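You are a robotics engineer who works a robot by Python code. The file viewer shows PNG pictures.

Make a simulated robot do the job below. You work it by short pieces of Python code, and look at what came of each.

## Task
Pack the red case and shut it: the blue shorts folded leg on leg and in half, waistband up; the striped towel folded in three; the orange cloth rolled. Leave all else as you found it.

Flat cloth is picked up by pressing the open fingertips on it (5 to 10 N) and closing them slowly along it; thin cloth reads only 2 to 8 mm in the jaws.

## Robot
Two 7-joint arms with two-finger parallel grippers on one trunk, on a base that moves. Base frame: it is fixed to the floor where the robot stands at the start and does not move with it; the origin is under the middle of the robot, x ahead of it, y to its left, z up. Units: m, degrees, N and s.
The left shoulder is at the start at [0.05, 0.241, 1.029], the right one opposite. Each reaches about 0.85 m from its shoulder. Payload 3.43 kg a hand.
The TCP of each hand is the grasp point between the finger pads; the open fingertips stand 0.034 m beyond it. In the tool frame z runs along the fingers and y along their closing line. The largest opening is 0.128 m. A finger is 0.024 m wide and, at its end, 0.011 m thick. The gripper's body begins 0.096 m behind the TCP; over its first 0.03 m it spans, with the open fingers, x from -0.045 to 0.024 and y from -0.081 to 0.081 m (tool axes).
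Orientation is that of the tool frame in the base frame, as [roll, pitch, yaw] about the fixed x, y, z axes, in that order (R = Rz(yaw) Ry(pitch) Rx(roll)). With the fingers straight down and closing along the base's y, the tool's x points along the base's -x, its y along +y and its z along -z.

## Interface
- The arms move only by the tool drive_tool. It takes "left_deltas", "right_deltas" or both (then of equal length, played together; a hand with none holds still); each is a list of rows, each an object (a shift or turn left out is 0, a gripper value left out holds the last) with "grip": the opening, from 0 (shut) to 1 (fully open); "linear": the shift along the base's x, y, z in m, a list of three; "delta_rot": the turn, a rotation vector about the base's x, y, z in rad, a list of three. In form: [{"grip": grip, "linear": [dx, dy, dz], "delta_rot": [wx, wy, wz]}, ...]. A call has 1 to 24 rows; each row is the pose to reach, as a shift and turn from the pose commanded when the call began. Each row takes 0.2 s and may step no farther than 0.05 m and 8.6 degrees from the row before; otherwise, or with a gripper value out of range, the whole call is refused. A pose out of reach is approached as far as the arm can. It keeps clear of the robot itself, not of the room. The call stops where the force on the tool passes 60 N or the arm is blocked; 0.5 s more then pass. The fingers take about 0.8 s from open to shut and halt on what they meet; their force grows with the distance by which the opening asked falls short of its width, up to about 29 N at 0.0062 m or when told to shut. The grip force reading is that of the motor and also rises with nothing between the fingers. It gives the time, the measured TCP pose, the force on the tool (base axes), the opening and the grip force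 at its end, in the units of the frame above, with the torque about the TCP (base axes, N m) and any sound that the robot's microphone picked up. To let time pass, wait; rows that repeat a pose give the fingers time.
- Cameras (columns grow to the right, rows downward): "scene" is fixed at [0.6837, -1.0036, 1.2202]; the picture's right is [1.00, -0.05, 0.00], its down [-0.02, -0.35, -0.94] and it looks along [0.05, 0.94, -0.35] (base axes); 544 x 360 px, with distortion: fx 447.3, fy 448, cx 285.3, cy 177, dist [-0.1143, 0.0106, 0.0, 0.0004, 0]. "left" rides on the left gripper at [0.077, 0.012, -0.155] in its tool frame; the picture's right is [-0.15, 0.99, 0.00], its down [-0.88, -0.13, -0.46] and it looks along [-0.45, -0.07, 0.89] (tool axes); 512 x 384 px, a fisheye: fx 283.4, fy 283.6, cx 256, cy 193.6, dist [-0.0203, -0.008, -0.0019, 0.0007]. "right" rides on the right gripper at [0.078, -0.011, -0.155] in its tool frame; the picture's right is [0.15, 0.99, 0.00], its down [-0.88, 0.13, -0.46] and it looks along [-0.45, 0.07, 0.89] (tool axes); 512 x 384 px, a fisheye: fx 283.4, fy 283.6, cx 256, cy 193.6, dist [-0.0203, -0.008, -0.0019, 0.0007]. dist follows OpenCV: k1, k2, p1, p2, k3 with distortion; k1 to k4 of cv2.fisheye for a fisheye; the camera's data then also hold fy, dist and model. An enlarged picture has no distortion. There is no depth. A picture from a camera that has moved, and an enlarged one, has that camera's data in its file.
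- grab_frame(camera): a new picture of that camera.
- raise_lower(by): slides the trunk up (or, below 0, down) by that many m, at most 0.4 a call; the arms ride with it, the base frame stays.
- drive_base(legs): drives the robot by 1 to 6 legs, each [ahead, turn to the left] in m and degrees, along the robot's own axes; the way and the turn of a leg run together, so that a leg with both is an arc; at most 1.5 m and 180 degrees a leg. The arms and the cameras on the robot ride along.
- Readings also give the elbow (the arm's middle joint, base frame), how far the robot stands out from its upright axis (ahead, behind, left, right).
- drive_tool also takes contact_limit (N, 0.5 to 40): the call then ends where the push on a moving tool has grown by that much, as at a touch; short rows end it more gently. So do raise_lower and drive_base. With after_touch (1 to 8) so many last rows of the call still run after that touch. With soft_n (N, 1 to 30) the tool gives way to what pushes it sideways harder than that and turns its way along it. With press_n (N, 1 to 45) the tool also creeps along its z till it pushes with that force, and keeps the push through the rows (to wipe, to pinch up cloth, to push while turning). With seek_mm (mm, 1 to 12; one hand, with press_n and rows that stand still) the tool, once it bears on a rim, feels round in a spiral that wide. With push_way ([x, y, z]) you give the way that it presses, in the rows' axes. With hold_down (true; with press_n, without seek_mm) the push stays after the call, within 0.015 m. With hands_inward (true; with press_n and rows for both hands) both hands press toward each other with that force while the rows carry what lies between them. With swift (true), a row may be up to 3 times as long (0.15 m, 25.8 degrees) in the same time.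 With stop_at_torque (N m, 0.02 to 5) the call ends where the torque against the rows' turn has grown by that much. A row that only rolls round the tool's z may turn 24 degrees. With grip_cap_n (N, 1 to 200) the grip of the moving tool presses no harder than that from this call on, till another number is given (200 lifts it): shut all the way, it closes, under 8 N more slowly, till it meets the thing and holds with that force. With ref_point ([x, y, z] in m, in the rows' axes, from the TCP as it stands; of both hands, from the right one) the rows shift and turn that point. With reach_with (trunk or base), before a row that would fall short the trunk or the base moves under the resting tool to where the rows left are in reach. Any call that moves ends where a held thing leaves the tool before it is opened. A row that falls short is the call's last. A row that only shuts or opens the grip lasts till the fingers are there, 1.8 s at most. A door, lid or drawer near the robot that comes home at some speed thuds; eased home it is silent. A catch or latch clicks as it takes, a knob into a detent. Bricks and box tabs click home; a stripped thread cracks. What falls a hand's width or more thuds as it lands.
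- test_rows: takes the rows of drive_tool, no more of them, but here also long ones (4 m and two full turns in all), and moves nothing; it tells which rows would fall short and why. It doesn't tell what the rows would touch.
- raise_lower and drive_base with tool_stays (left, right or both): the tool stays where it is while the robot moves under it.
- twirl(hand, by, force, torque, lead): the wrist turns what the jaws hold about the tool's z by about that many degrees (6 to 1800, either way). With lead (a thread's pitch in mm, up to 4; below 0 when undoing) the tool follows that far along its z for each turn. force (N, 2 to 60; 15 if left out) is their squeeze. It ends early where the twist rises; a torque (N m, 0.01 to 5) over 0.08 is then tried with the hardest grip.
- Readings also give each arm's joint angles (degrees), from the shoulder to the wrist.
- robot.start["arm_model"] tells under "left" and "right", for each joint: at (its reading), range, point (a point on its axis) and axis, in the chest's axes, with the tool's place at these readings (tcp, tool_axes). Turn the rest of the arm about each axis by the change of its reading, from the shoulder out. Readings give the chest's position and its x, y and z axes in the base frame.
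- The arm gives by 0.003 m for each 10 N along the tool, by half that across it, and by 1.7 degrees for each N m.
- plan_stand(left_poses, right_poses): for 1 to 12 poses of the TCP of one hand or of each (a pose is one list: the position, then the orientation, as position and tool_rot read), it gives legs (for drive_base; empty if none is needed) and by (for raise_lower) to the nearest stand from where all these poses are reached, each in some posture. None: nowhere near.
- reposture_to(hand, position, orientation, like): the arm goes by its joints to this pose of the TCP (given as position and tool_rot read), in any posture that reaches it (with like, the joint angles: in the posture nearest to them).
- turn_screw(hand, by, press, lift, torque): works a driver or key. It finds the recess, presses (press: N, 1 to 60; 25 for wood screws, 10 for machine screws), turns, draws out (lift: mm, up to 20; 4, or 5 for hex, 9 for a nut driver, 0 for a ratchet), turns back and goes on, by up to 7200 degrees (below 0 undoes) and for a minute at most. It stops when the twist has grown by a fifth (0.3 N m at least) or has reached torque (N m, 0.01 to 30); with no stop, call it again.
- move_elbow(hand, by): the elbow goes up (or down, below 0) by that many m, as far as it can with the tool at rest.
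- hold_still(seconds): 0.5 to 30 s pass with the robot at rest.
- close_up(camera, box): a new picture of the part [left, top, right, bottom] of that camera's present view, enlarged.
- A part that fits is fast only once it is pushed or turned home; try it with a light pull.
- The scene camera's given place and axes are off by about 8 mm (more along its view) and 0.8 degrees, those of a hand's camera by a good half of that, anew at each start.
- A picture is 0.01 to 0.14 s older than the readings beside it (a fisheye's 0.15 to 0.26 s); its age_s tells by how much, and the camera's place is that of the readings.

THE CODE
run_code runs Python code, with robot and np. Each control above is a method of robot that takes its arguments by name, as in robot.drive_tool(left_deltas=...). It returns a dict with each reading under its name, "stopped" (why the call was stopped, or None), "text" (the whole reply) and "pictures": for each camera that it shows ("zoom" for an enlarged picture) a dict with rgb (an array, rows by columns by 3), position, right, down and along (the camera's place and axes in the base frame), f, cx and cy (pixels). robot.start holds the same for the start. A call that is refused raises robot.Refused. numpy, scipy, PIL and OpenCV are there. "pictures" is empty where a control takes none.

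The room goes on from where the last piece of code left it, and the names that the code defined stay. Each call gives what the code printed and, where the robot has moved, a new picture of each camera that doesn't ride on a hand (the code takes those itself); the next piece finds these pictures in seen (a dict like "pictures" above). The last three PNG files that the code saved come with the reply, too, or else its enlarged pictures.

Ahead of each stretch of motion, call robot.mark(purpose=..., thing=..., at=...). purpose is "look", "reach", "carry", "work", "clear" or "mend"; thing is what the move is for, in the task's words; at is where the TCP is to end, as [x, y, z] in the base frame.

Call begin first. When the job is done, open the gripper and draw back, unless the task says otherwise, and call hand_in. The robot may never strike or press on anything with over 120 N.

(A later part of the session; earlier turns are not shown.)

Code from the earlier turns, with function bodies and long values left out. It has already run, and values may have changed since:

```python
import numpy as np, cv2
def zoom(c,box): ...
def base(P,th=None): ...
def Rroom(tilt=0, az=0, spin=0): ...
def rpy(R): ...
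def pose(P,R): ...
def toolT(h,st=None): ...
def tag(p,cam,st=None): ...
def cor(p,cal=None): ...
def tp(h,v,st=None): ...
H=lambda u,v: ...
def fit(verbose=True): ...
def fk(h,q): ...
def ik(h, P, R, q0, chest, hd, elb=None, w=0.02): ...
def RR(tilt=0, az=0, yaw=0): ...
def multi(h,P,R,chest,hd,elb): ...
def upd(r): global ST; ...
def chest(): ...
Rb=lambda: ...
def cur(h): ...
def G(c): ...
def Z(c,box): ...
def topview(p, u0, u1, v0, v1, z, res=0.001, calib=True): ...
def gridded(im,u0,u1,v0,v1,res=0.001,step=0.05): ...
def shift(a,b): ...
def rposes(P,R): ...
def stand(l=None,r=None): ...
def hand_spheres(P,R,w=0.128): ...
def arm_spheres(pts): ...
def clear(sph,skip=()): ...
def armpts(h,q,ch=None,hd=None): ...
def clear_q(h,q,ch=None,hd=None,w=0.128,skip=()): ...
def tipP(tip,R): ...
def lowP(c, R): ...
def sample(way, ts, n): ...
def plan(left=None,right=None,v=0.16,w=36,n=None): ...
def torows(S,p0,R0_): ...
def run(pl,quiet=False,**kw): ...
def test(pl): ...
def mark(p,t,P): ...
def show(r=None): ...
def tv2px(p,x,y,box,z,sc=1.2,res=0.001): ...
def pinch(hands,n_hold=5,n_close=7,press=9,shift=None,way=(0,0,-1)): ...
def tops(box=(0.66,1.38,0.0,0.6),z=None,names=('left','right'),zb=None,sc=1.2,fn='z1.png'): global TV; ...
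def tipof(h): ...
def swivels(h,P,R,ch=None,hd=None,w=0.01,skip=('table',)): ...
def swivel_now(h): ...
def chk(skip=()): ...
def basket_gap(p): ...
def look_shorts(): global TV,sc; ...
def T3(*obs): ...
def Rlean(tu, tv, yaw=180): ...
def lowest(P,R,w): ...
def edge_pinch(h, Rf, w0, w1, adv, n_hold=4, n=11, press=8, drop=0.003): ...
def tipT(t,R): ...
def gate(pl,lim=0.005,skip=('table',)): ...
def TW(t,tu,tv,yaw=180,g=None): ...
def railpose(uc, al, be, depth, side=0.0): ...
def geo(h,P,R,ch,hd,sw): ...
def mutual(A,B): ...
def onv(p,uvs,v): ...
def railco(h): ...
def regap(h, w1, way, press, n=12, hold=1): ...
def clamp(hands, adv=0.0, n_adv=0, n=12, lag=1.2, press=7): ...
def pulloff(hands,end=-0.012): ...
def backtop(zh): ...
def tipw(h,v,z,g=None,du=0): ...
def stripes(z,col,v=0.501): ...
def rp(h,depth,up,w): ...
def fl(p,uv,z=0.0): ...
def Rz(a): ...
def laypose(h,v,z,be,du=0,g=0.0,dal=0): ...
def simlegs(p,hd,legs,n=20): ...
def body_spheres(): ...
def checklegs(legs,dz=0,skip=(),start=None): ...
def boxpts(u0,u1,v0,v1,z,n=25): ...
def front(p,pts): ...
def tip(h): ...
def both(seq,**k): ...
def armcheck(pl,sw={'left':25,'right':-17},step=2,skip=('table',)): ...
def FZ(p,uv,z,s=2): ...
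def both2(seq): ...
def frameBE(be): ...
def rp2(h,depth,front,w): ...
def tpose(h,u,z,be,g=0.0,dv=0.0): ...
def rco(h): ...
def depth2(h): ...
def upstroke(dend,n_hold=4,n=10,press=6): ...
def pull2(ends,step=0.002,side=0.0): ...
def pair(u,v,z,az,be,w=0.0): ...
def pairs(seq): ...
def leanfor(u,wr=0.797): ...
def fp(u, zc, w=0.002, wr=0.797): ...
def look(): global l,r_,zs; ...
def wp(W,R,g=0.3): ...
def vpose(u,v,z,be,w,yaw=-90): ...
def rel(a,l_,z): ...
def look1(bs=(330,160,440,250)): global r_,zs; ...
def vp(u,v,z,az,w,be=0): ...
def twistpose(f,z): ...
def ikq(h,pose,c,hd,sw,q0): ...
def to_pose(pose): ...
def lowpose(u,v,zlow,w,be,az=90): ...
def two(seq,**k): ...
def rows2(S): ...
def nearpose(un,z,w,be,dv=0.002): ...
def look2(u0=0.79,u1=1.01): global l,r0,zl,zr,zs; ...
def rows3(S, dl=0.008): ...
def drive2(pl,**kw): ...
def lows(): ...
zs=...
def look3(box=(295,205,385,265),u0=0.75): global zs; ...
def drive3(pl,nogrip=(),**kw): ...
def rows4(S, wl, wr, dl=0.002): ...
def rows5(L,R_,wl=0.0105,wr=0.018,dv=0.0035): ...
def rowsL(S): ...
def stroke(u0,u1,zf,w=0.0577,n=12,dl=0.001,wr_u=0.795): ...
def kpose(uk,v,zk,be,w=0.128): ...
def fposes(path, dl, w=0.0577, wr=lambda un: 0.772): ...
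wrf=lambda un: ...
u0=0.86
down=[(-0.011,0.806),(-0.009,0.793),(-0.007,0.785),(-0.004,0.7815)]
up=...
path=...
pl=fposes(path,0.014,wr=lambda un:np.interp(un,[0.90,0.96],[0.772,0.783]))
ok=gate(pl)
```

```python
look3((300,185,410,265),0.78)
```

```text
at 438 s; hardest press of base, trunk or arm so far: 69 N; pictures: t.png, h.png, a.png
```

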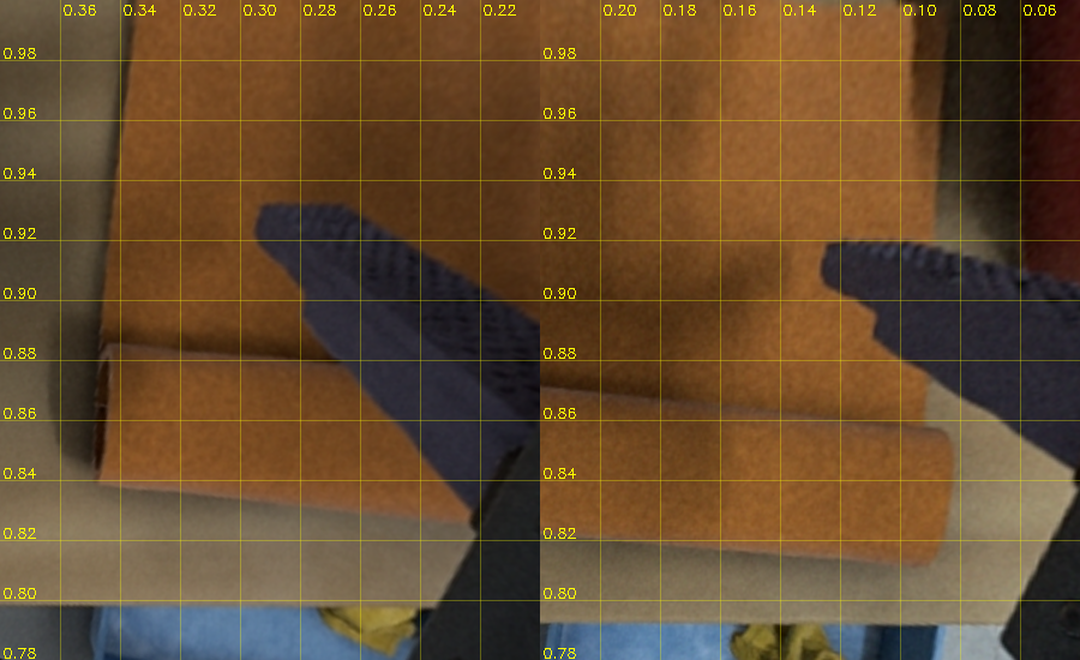

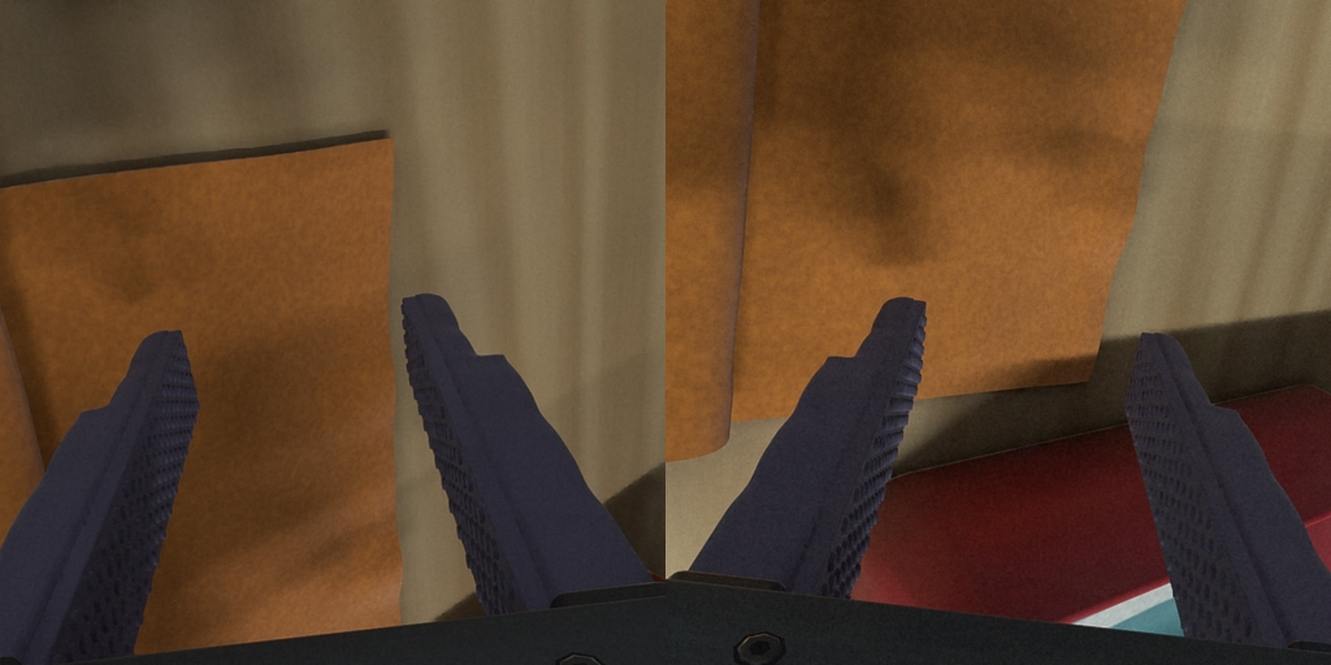

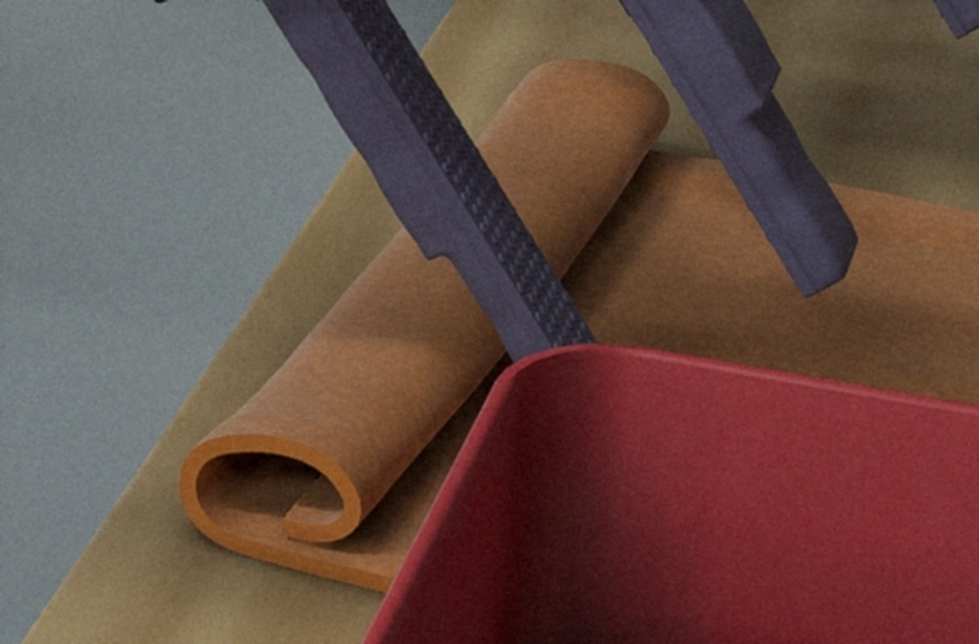

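```python
VL,VR=0.2965,0.1295
wr1=lambda un:np.interp(un,[0.79,0.86,0.96],[0.765,0.776,0.783])
pl=fposes([(0.905,0.808),(0.906,0.795),(0.906,0.786),(0.906,0.7828),(0.906,0.7828),(0.902,0.7828),(0.897,0.7828),(0.892,0.7828),(0.889,0.7828)],[0.015,0.017,0.018,0.018,0.018,0.0135,0.008,0.002,-0.001],wr=wr1)
ok=gate(pl); armcheck(pl,{'left':28,'right':10})
if ok:
    mark('mend','orange cloth',pl['left'][-1][0])
    r=drive3({h:S_[:3] for h,S_ in pl.items()},nogrip=('left','right'))
    r=drive3({h:S_[3:] for h,S_ in pl.items()},nogrip=('left','right'),press_n=3,push_way=[0,0,-1])
    pl=fposes([(0.889,0.795),(0.885,0.809),(0.874,0.82),(0.855,0.826),(0.833,0.827),(0.811,0.825),(0.796,0.818),(0.790,0.808)],0.0,wr=wr1)
    if gate(pl):
        mark('reach','orange cloth',pl['left'][-1][0]); r=drive3(pl,nogrip=('left','right')); look3((300,185,410,265),0.78)
```

```text
left d 0.565 0.586 q2min 7.0 q6max 49.0 {'rail': (0.049, 'upper', 8)}
   right d 0.59 0.591 q2min -9.0 q6max 64.0 {}
NOTE: None ["left joints allow a turn about the tool's z of: [290.0, -50.0]", "right joints allow a turn about the tool's z of: [210.0, -140.0]", 'hardest press of base, trunk or arm so far: 69 N']
t 439.2 chest [0.194 0.058 1.07 ] hd 7.3
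  l [0.9289 0.2963 0.8349] z [ 0.56 -0.   -0.83] x [ 0.  1. -0.] F [-1.7  4.3  1.2] w 0.0577 gf 0.0 elb [0.514 0.377 1.09 ] q [  95   10 -118   41  -81   46  117]
  r [0.9105 0.1299 0.8354] z [ 0.56 -0.   -0.83] x [0. 1. 0.] F [2.6 1.7 3. ] w 0.0577 gf 0.0 elb [ 0.571 -0.083  1.072] q [  91   -6 -106   37 -105   61  -31]
{'left': array([0.9165, 0.3082, 0.7855]), 'right': array([0.8981, 0.1179, 0.7861])}
NOTE: None ["left joints allow a turn about the tool's z of: [290.0, -50.0]", "right joints allow a turn about the tool's z of: [210.0, -140.0]", 'hardest press of base, trunk or arm so far: 69 N']
t 440.9 chest [0.194 0.058 1.07 ] hd 7.3
  l [0.8961 0.2966 0.8328] z [ 0.5   0.   -0.87] x [-0.  1.  0.] F [-0.4  2.3  4.4] w 0.0573 gf 0.0 elb [0.506 0.4   1.108] q [  99   14 -120   51  -82   48  123]
  r [0.8975 0.1289 0.8333] z [ 0.51 -0.   -0.86] x [0. 1. 0.] F [1.8 0.9 3.5] w 0.0577 gf 0.0 elb [ 0.573 -0.088  1.074] q [  92   -5 -105   39 -103   64  -32]
{'left': array([0.8805, 0.2846, 0.7845]), 'right': array([0.8821, 0.1169, 0.7848])}
NOTE: None ["left joints allow a turn about the tool's z of: [290.0, -50.0]", "right joints allow a turn about the tool's z of: [200.0, -130.0]", 'hardest press of base, trunk or arm so far: 69 N']
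t 443.2 chest [0.194 0.059 1.07 ] hd 7.3
  l [0.8108 0.296  0.8481] z [ 0.2  -0.   -0.98] x [ 0.01  1.   -0.  ] F [-1.3  2.6  2.1] w 0.0577 gf 0.1 elb [0.494 0.419 1.133] q [ 104   18 -117   59  -72   68  120]
  r [0.8117 0.1298 0.8488] z [ 0.19 -0.   -0.98] x [-0.01  1.   -0.01] F [1.3 1.7 2.8] w 0.0577 gf 0.0 elb [ 0.576 -0.102  1.091] q [ 94  -2 -98  45 -90  81 -35]
{'left': array([0.7806, 0.3081, 0.8072]), 'right': array([0.7811, 0.1414, 0.808 ])}
at 443 s; hardest press of base, trunk or arm so far: 69 N; pictures: scene, t.png, h.png, a.png
```

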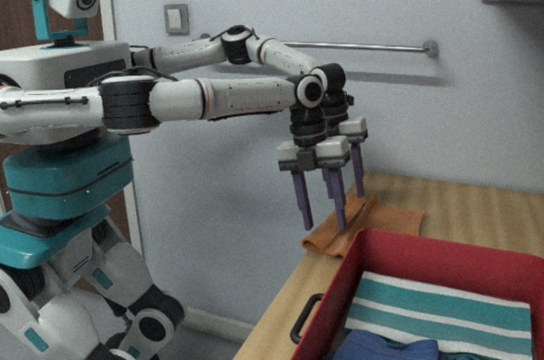

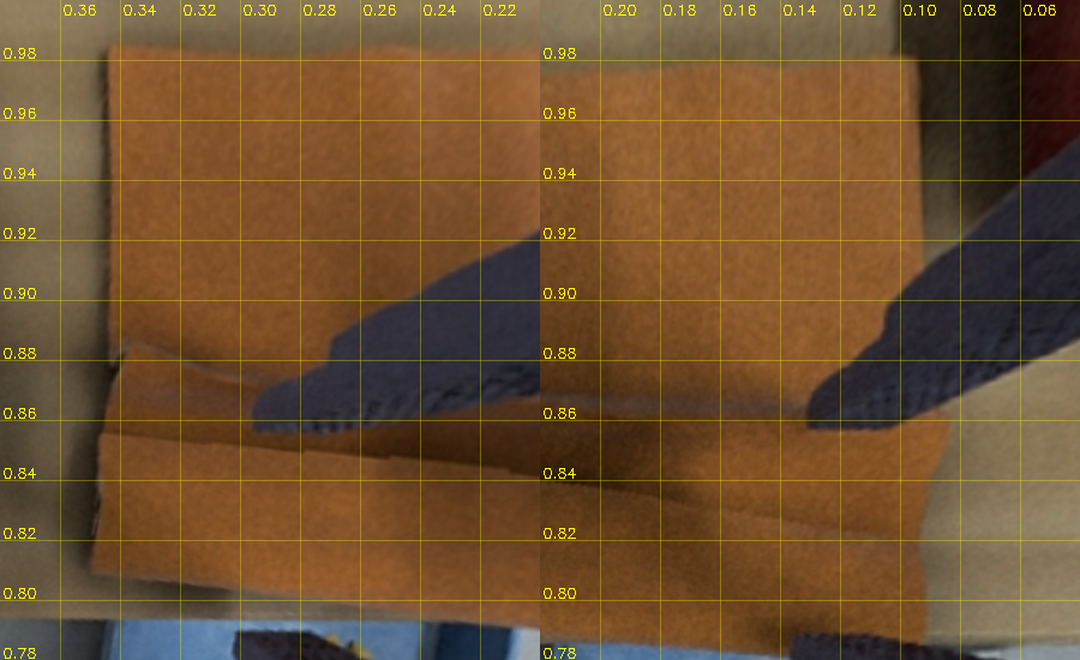

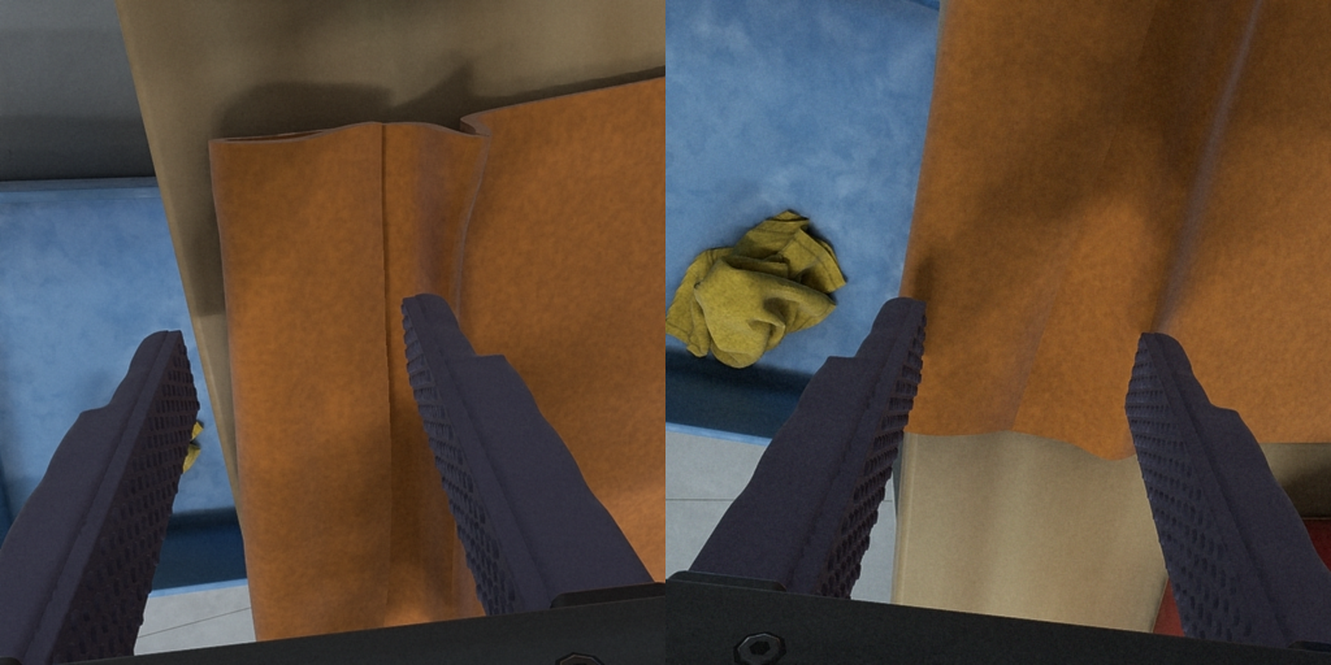

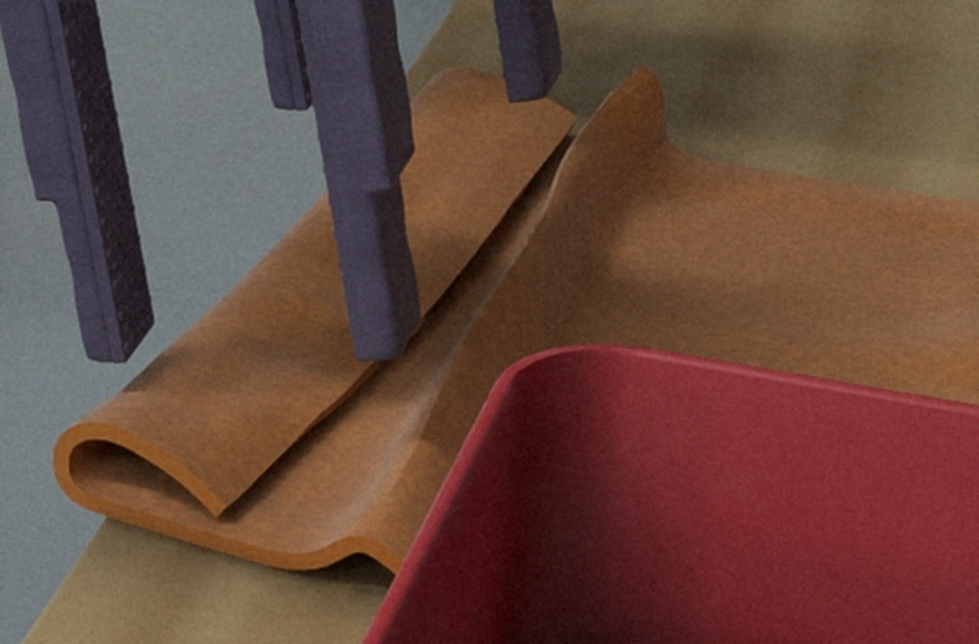

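```python
def farpose(uf,v,zf,w,be):
    b=np.radians(be); return vp(uf-w/2*np.cos(b),v,zf-w/2*np.sin(b),90,w,be)
Lp=[(0.85,0.819,0.0573,8),(0.853,0.814,0.0573,5),(0.855,0.804,0.0573,3),(0.855,0.793,0.0573,2.5),(0.855,0.7855,0.0573,2.5),(0.855,0.783,0.0573,2.5),(0.855,0.783,0.0573,2.5),(0.85,0.783,0.0573,2.2),(0.843,0.783,0.0573,1.8),(0.835,0.783,0.0573,1.3),(0.829,0.783,0.0573,1.0)]
Rp=[(0.841,0.82,0.056,8),(0.834,0.816,0.053,4.5),(0.83,0.806,0.051,2),(0.83,0.794,0.051,1),(0.83,0.7858,0.051,1),(0.83,0.7833,0.051,1),(0.83,0.7833,0.051,1)]+[(0.83-0.0005*i,0.7833,0.051,1) for i in range(1,5)]
pl={'left':[farpose(u,VL,z,w,b) for u,z,w,b in Lp],'right':[farpose(u,VR,z,w,b) for u,z,w,b in Rp]}
ok=gate(pl); armcheck(pl,{'left':28,'right':10})
if ok:
    mark('mend','orange cloth',pl['left'][-1][0])
    r=drive3({h:S_[:5] for h,S_ in pl.items()},nogrip=('left',))
    r=drive3({h:S_[5:] for h,S_ in pl.items()},nogrip=('left','right'),press_n=5,push_way=[0,0,-1]); look3((295,190,405,268),0.76)
```

```text
left d 0.571 0.602 q2min 1.0 q6max 82.0 {'rail': (0.055, 'upper', 0)}
   right d 0.587 0.608 q2min -16.0 q6max 87.0 {}
NOTE: None ["left joints allow a turn about the tool's z of: [270.0, -70.0]", "right joints allow a turn about the tool's z of: [220.0, -120.0]", 'hardest press of base, trunk or arm so far: 69 N']
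t 444.7 chest [0.194 0.058 1.07 ] hd 7.3
  l [0.8257 0.2964 0.8189] z [ 0.04  0.01 -1.  ] x [-0.    1.    0.01] F [-1.2  0.7  4.4] w 0.0577 gf 0.0 elb [0.52  0.343 1.082] q [  94    3 -115   26  -67   81  103]
  r [0.8036 0.1292 0.8195] z [ 0.02  0.   -1.  ] x [0.01 1.   0.  ] F [1.  2.4 3.8] w 0.0511 gf 0.0 elb [ 0.561 -0.053  1.066] q [ 90 -12 -96  22 -85  87 -49]
{'left': array([0.7894, 0.2845, 0.7832]), 'right': array([0.7695, 0.1175, 0.7849])}
NOTE: None ["left joints allow a turn about the tool's z of: [280.0, -60.0]", "right joints allow a turn about the tool's z of: [220.0, -120.0]", 'hardest press of base, trunk or arm so far: 69 N']
t 446.4 chest [0.194 0.058 1.07 ] hd 7.3
  l [0.8    0.2972 0.8191] z [ 0.03 -0.   -1.  ] x [ 0.  1. -0.] F [-0.3  1.8  6.1] w 0.0581 gf 0.6 elb [0.511 0.386 1.101] q [  97   11 -115   43  -68   78  111]
  r [0.8033 0.1295 0.8178] z [ 0.02  0.   -1.  ] x [-0.  1.  0.] F [1.7 0.4 4.2] w 0.0515 gf 0.4 elb [ 0.562 -0.057  1.066] q [ 90 -11 -96  23 -86  86 -48]
{'left': array([0.7629, 0.3091, 0.7841]), 'right': array([0.7694, 0.1176, 0.783 ])}
at 446 s; hardest press of base, trunk or arm so far: 69 N; pictures: scene, t.png, h.png, a.png
```

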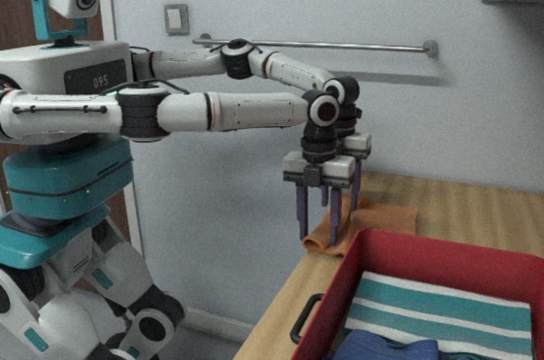

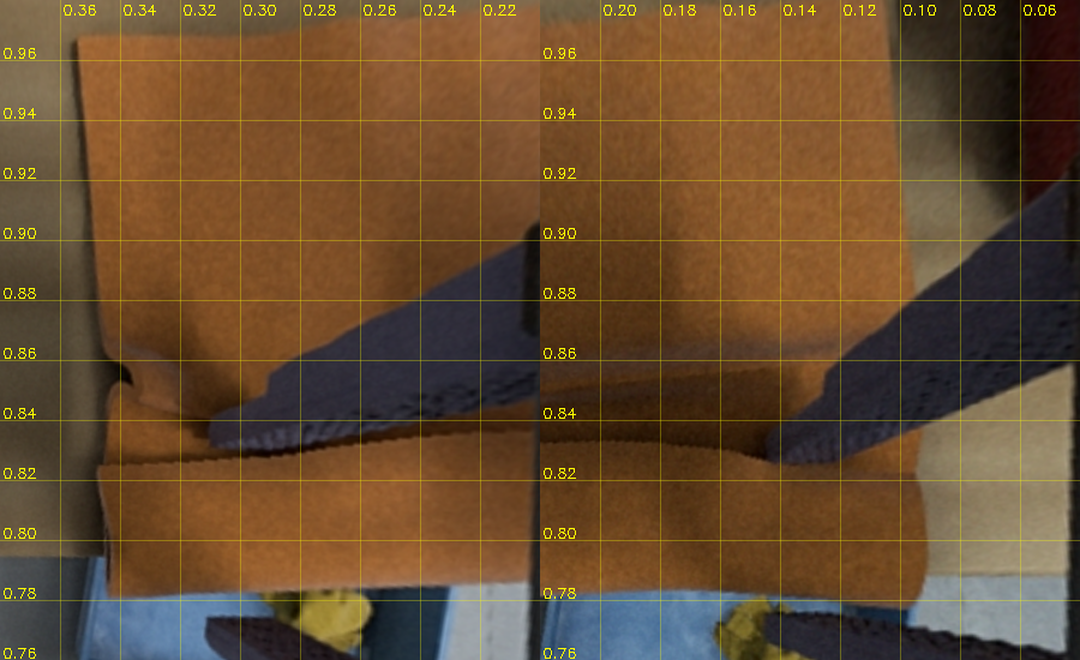

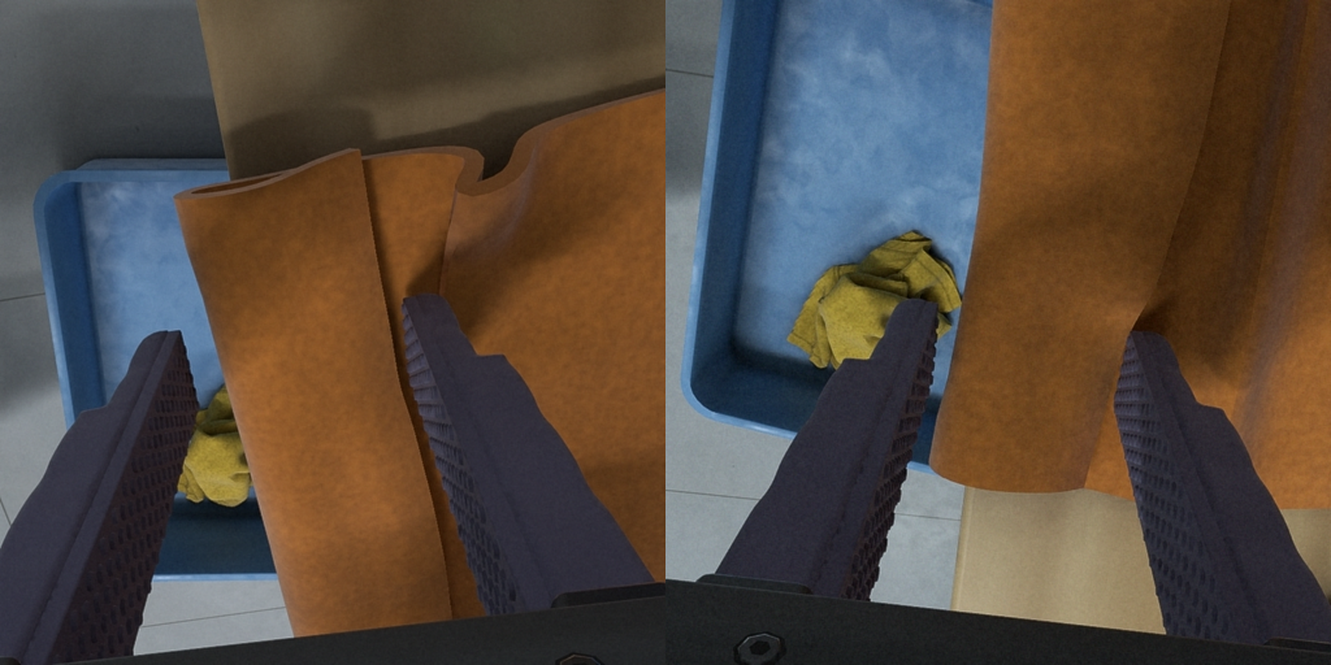

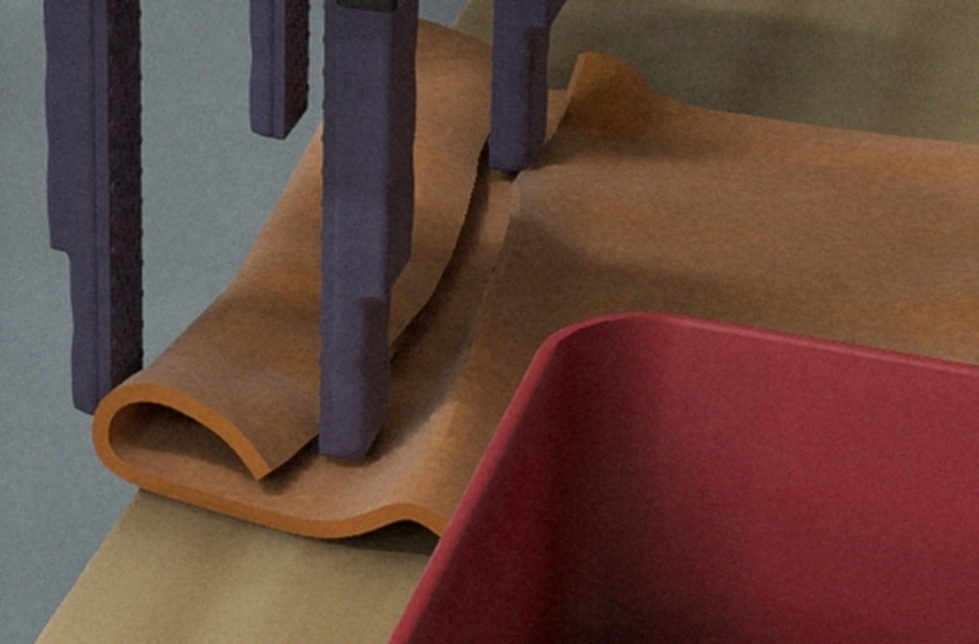

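```python
VL,VR=0.303,0.136
wr2=lambda un:np.interp(un,[0.77,0.80,0.86,0.96],[0.797,0.79,0.78,0.785])
def fposes2(L,R_,wl=0.0577,wr_=0.0515,wrist=wr2,vl=None,vr=None):
    out={}
    for h,P,w,v in(('left',L,wl,vl or VL),('right',R_,wr_,vr or VR)):
        if P is None: continue
        out[h]=[]
        for i,(un,z) in enumerate(P):
            ww=w[i] if hasattr(w,'__len__') else w; vv=v[i] if hasattr(v,'__len__') else v
            be=10
            for _ in range(8): be=np.degrees(np.arcsin(np.clip((un+ww/2*np.cos(np.radians(be))-wrist(un))/0.27,-1,0.92)))
            out[h].append(lowpose(un+ww/2*np.cos(np.radians(be)),vv,z,ww,be))
    return out
go=[(0.774,0.797),(0.781,0.812),(0.80,0.82),(0.825,0.822),(0.85,0.822),(0.875,0.82),(0.895,0.812),(0.903,0.799),(0.905,0.786)]
vl=list(np.linspace(0.297,VL,4))+[VL]*5; vr=list(np.linspace(0.1295,VR,4))+[VR]*5
pl=fposes2(go,[(max(u,0.779),z) for u,z in go],vl=vl,vr=vr); ok=gate(pl); armcheck(pl,{'left':28,'right':10})
F=np.array([0,0,0.15,0.38,0.62,0.85,1]); pl2=fposes2([(0.905+0.05*f,0.783) for f in F],[(0.905+0.026*f,0.783) for f in F])
if ok:
    mark('mend','orange cloth',pl2['left'][-1][0]); r=drive3(pl,nogrip=('left','right'))
    if not r['stopped'] and gate(pl2):
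        r=drive3(pl2,nogrip=('left','right'),press_n=4,push_way=[0,0,-1]); look3((295,190,405,268),0.77)
```

```text
left d 0.569 0.583 q2min 7.0 q6max 80.0 {'rail': (0.049, 'upper', 4)}
   right d 0.596 0.603 q2min -14.0 q6max 87.0 {}
NOTE: None ["left joints allow a turn about the tool's z of: [290.0, -50.0]", "right joints allow a turn about the tool's z of: [210.0, -140.0]", 'hardest press of base, trunk or arm so far: 69 N']
t 448.7 chest [0.194 0.058 1.07 ] hd 7.3
  l [0.9099 0.3024 0.8339] z [ 0.54 -0.   -0.84] x [-0.  1. -0.] F [-0.3  2.3  2.3] w 0.0577 gf 0.1 elb [0.507 0.4   1.1  ] q [  97   14 -118   49  -84   46  122]
  r [0.9077 0.1359 0.8318] z [ 0.53 -0.01 -0.85] x [ 0.    1.   -0.01] F [1.1 1.6 3.3] w 0.0511 gf 0.1 elb [ 0.567 -0.069  1.068] q [  91   -9 -106   32 -103   62  -34]
{'left': array([0.8962, 0.3143, 0.7849]), 'right': array([0.8967, 0.1477, 0.7845])}
NOTE: None ["left joints allow a turn about the tool's z of: [300.0, -40.0]", "right joints allow a turn about the tool's z of: [200.0, -140.0]", 'hardest press of base, trunk or arm so far: 69 N']
t 450.6 chest [0.193 0.058 1.07 ] hd 7.3
  l [0.9503 0.3035 0.8352] z [ 0.7   0.01 -0.71] x [-0.  1.  0.] F [-3.6  3.1  5.3] w 0.0573 gf 0.1 elb [0.511 0.391 1.086] q [  95   12 -121   46  -93   33  130]
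  r [0.9294 0.1364 0.8319] z [ 0.62 -0.   -0.79] x [0. 1. 0.] F [1.2 1.5 5. ] w 0.0511 gf 0.0 elb [ 0.564 -0.063  1.06 ] q [  89  -10 -108   30 -107   57  -32]
{'left': array([0.9475, 0.2917, 0.7845]), 'right': array([0.9231, 0.1244, 0.7838])}
at 451 s; hardest press of base, trunk or arm so far: 69 N; pictures: scene, t.png, h.png, a.png
```

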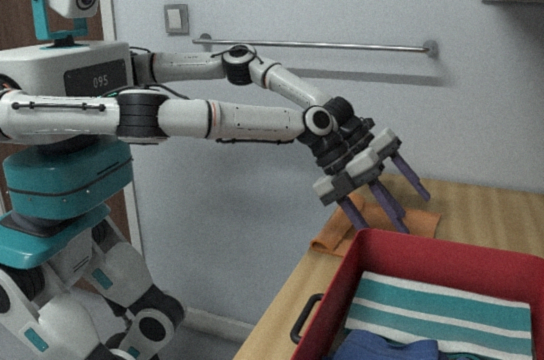

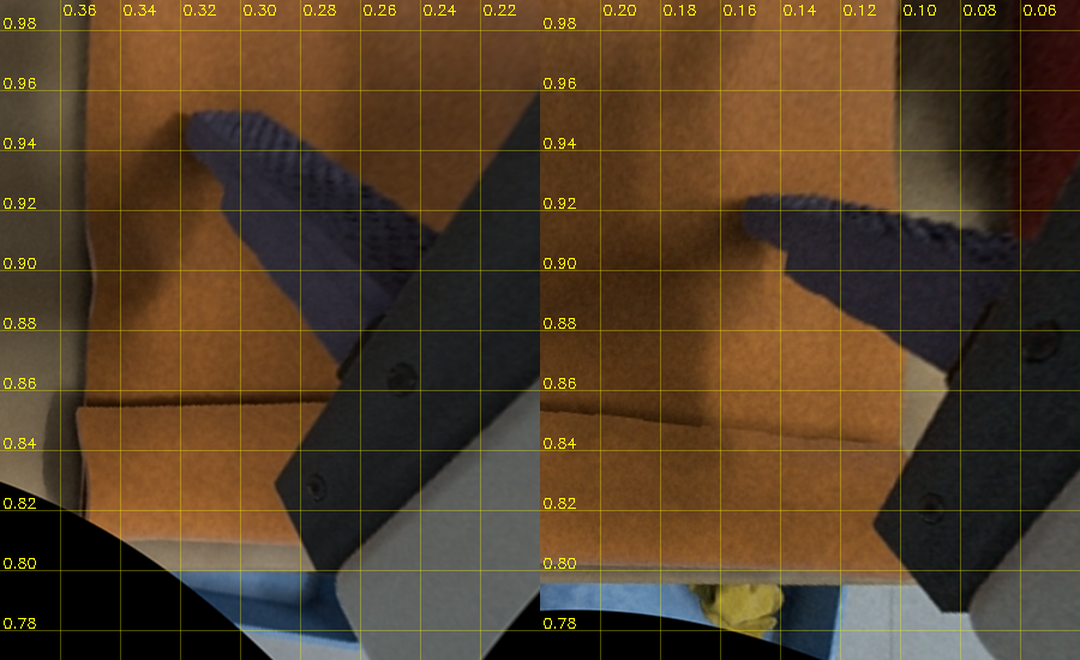

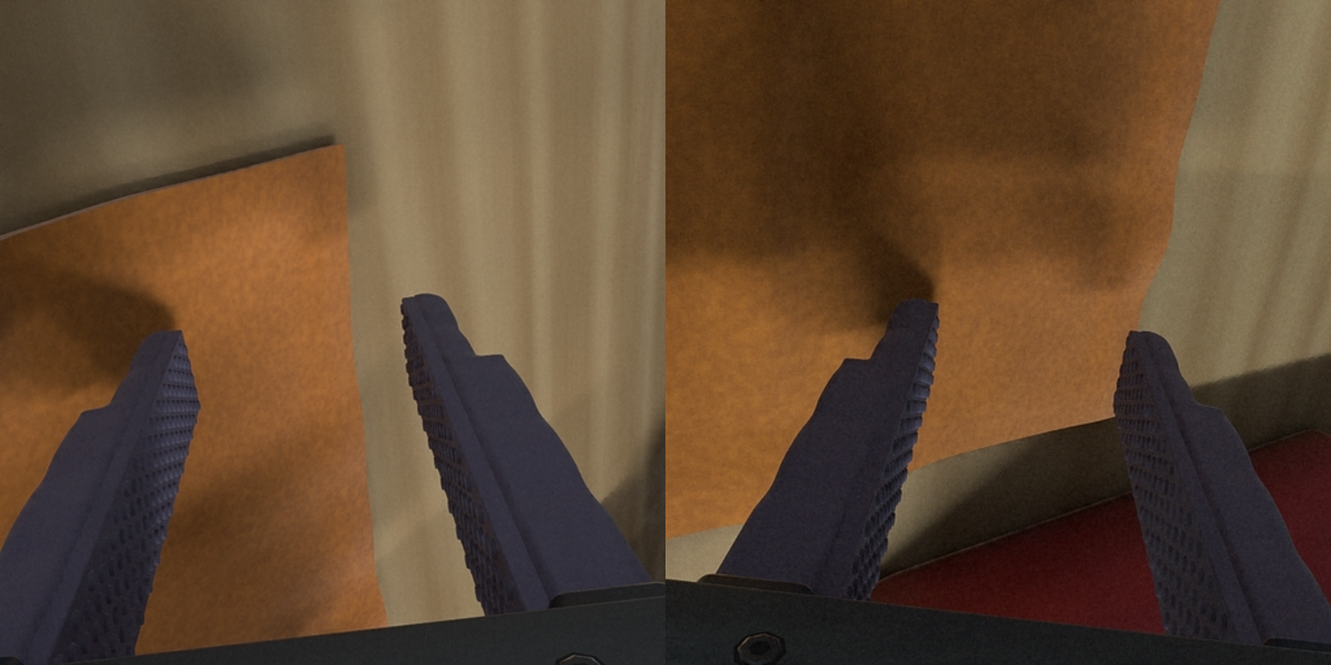

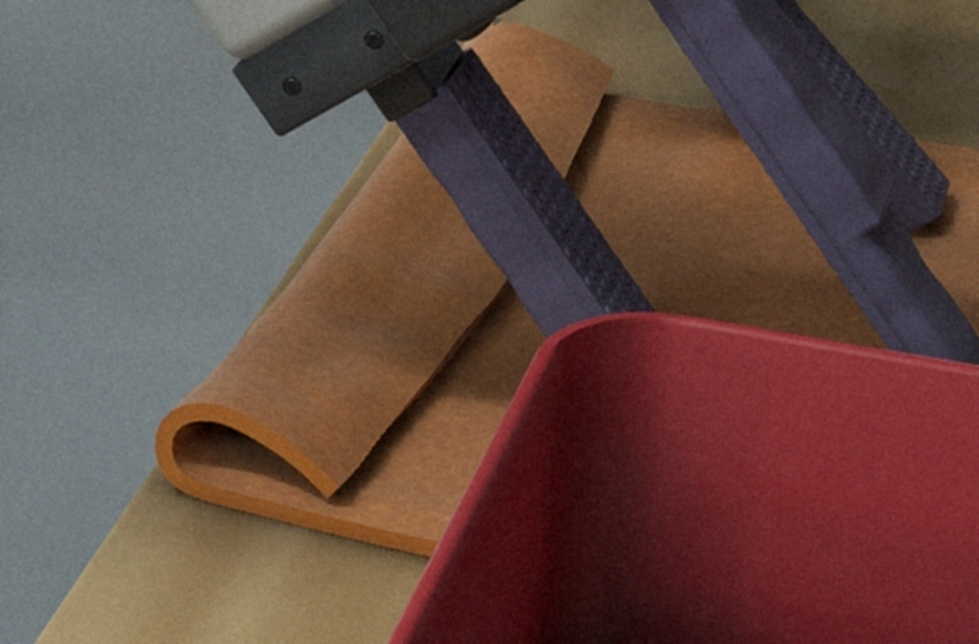

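```python
VL,VR=0.309,0.142
L=[lowpose(0.972,0.303,0.80,0.0577,42),lowpose(0.94,0.305,0.818,0.0577,33),lowpose(0.88,0.308,0.82,0.0577,16),lowpose(0.833,VL,0.812,0.0577,4.5)]
R_=[lowpose(0.949,0.136,0.80,0.0511,36),lowpose(0.92,0.138,0.818,0.0511,28),lowpose(0.868,0.141,0.82,0.0511,15),lowpose(0.824,VR,0.812,0.0511,5)]
pl=plan(left=L,right=R_,v=0.14,w=30); ok=gate(pl); armcheck(pl,{'left':28,'right':10})
if ok:
    mark('reach','orange cloth',pl['left'][-1][0]); r=drive3(pl,nogrip=('left','right')); look3((295,190,405,268),0.77)
```

```text
right hand would fall short: row 6, 7 (row 6: the arm would meet the robot's body; short by 0.019 m and 5.0 degrees; no clear posture reaches the last pose from here; it does with the base 0.1 m ahead and 0.0 to the left; it does with the tool turned by [5.0, -14.0, 1.0] degrees about the base axes; with reach_with the robot looks for a place from which the rows are in reach)
   left d 0.583 0.6 q2min 3.0 q6max 82.0 {}
   right d 0.606 0.615 q2min -24.0 q6max 87.0 {}
at 451 s; hardest press of base, trunk or arm so far: 69 N; pictures: scene
```

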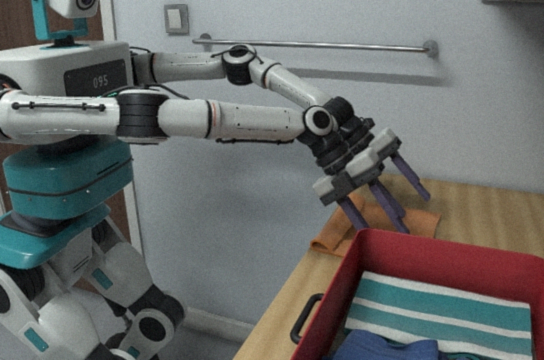

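```python
VL,VR=0.305,0.134
L=[lowpose(0.972,0.303,0.80,0.0577,42),lowpose(0.94,0.304,0.818,0.06,33),lowpose(0.88,VL,0.82,0.064,16),farpose(0.857,VL,0.815,0.067,3.5)]
R_=[lowpose(0.949,0.136,0.80,0.0511,36.5),lowpose(0.92,0.135,0.818,0.054,29),lowpose(0.868,VR,0.82,0.058,16.5),farpose(0.848,VR,0.815,0.061,5.2)]
pl=plan(left=L,right=R_,v=0.14,w=30); ok=gate(pl); armcheck(pl,{'left':28,'right':10})
if ok:
    mark('reach','orange cloth',pl['left'][-1][0]); r=drive3(pl); look3((295,190,405,268),0.77)
```

```text
left d 0.583 0.595 q2min 5.0 q6max 82.0 {}
   right d 0.602 0.605 q2min -15.0 q6max 85.0 {}
NOTE: None ["left joints allow a turn about the tool's z of: [280.0, -70.0]", "right joints allow a turn about the tool's z of: [210.0, -120.0]", 'hardest press of base, trunk or arm so far: 69 N']
t 453.3 chest [0.194 0.059 1.07 ] hd 7.3
  l [0.8224 0.3049 0.845 ] z [ 0.06 -0.   -1.  ] x [-0.  1. -0.] F [-1.4  2.   1.1] w 0.0671 gf 0.1 elb [0.515 0.369 1.101] q [  97    8 -111   34  -70   81  106]
  r [0.8148 0.1337 0.8451] z [ 0.09  0.   -1.  ] x [-0.  1.  0.] F [0.8 1.4 2.4] w 0.0612 gf 0.0 elb [ 0.564 -0.062  1.081] q [ 92 -10 -96  27 -87  86 -46]
{'left': array([0.782 , 0.3167, 0.8084]), 'right': array([0.7786, 0.1216, 0.8075])}
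at 453 s; hardest press of base, trunk or arm so far: 69 N; pictures: scene, t.png, h.png, a.png
```

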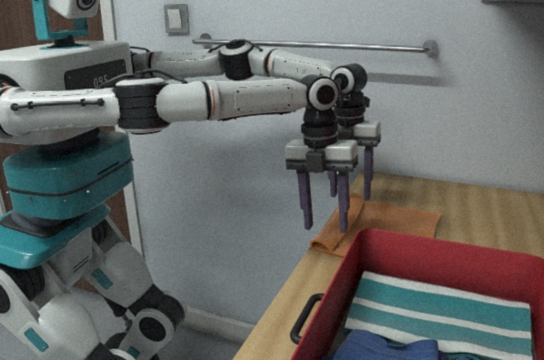

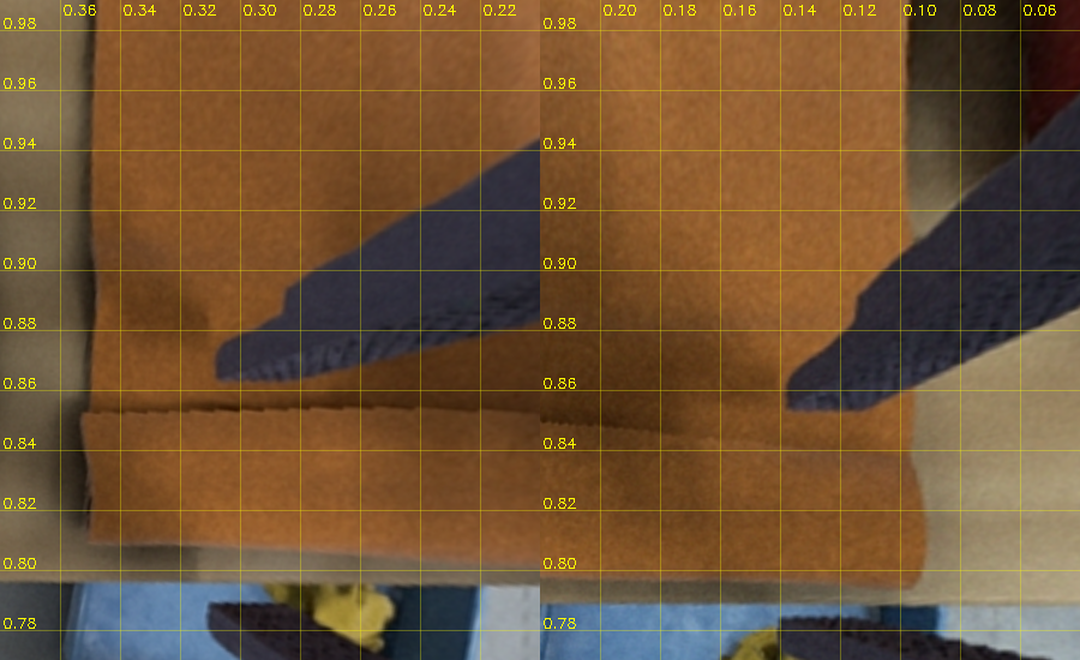

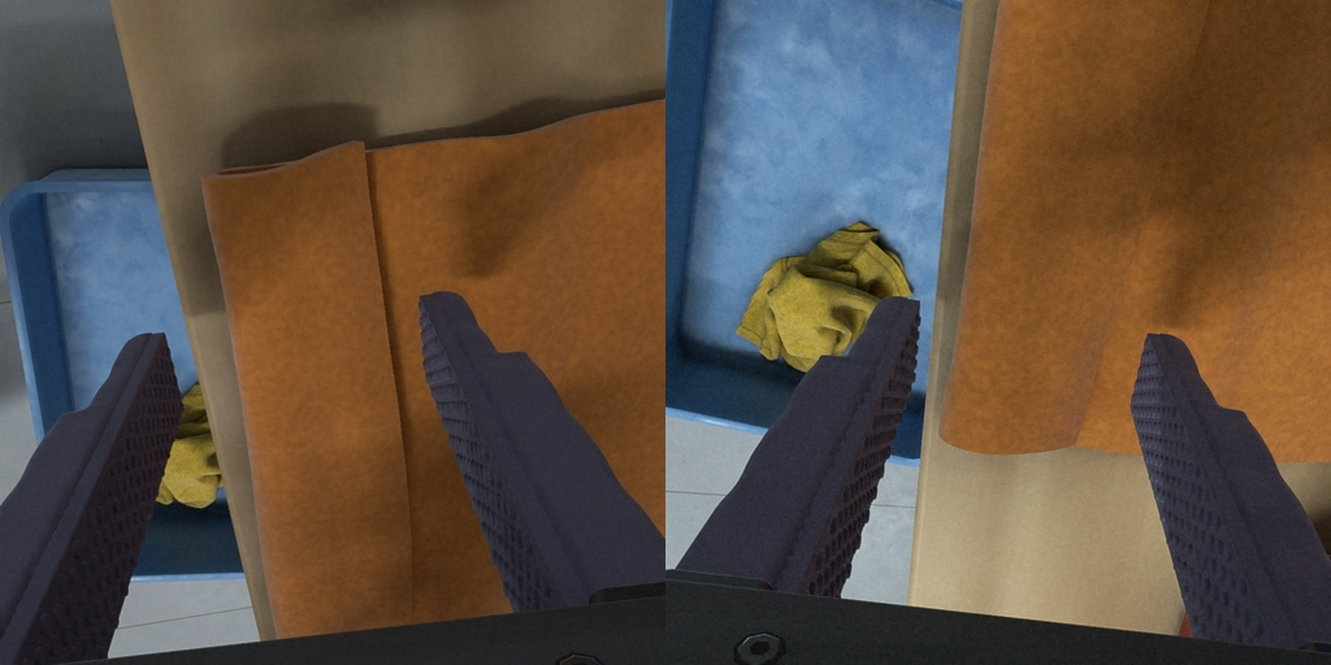

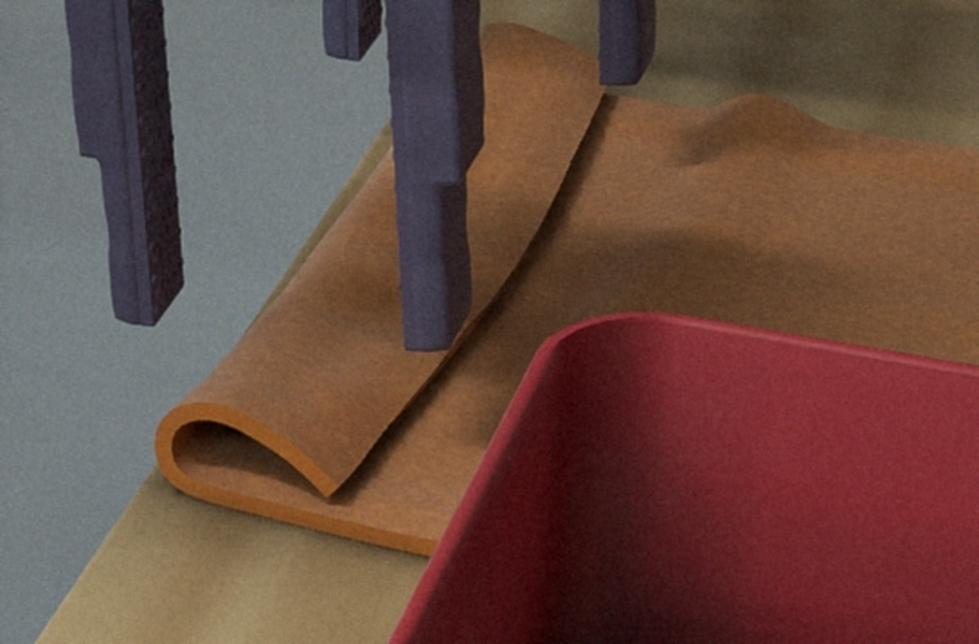

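```python
pl={'left':[farpose(0.857,VL,z,0.067,3.2) for z in(0.805,0.794,0.7855)],'right':[farpose(0.8455,VR,z,0.0612,4.5) for z in(0.805,0.794,0.7855)]}
F=[0,0]+list(np.linspace(0,1,9)[1:])
pl2={'left':[farpose(0.79+w,VL,0.783,w,3.2-2.2*f) for f in F for w in[0.067-(0.067-0.027)*f]],'right':[farpose(0.7845+0.003*f+w,VR,0.783,w,4.5-3.5*f) for f in F for w in[0.0612-(0.0612-0.027)*f]]}
ok=gate(pl) and gate(pl2); armcheck(pl2,{'left':28,'right':10})
if ok:
    mark('work','orange cloth',pl2['left'][-1][0]); r=drive3(pl,nogrip=('left','right'))
    if not r['stopped']: r=drive3(pl2,press_n=5,push_way=[0,0,-1]); look3((290,195,385,265),0.76)
```

```text
left d 0.586 0.596 q2min 4.0 q6max 80.0 {}
   right d 0.605 0.607 q2min -16.0 q6max 86.0 {}
NOTE: None ["left joints allow a turn about the tool's z of: [270.0, -70.0]", "right joints allow a turn about the tool's z of: [220.0, -120.0]", 'hardest press of base, trunk or arm so far: 69 N']
t 454.4 chest [0.194 0.058 1.07 ] hd 7.3
  l [0.8221 0.3047 0.8168] z [ 0.06 -0.   -1.  ] x [-0.  1. -0.] F [-0.2  2.   2.4] w 0.0671 gf 0.0 elb [0.516 0.37  1.086] q [  94    8 -112   34  -71   79  106]
  r [0.8124 0.1337 0.8171] z [ 0.08  0.   -1.  ] x [0. 1. 0.] F [0.7 2.7 3.6] w 0.0612 gf 0.0 elb [ 0.562 -0.058  1.066] q [ 90 -11 -96  25 -88  84 -46]
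{'left': array([0.7817, 0.3166, 0.7802]), 'right': array([0.7756, 0.1219, 0.78  ])}
NOTE: None ["left joints allow a turn about the tool's z of: [280.0, -60.0]", "right joints allow a turn about the tool's z of: [220.0, -120.0]", 'hardest press of base, trunk or arm so far: 69 N']
t 456.7 chest [0.193 0.059 1.07 ] hd 7.3
  l [0.8033 0.3054 0.8171] z [ 0.02 -0.   -1.  ] x [ 0.  1. -0.] F [0.1 0.5 4.3] w 0.0257 gf 0.5 elb [0.511 0.385 1.093] q [  96   11 -112   40  -71   80  109]
  r [0.8005 0.1343 0.8177] z [ 0.02 -0.   -1.  ] x [-0.  1. -0.] F [1.6 1.6 4.4] w 0.0265 gf 0.1 elb [ 0.558 -0.048  1.065] q [ 89 -13 -95  21 -86  87 -49]
{'left': array([0.7822, 0.3173, 0.7826]), 'right': array([0.7788, 0.1462, 0.7833])}
at 457 s; hardest press of base, trunk or arm so far: 69 N; pictures: scene, t.png, h.png, a.png
```

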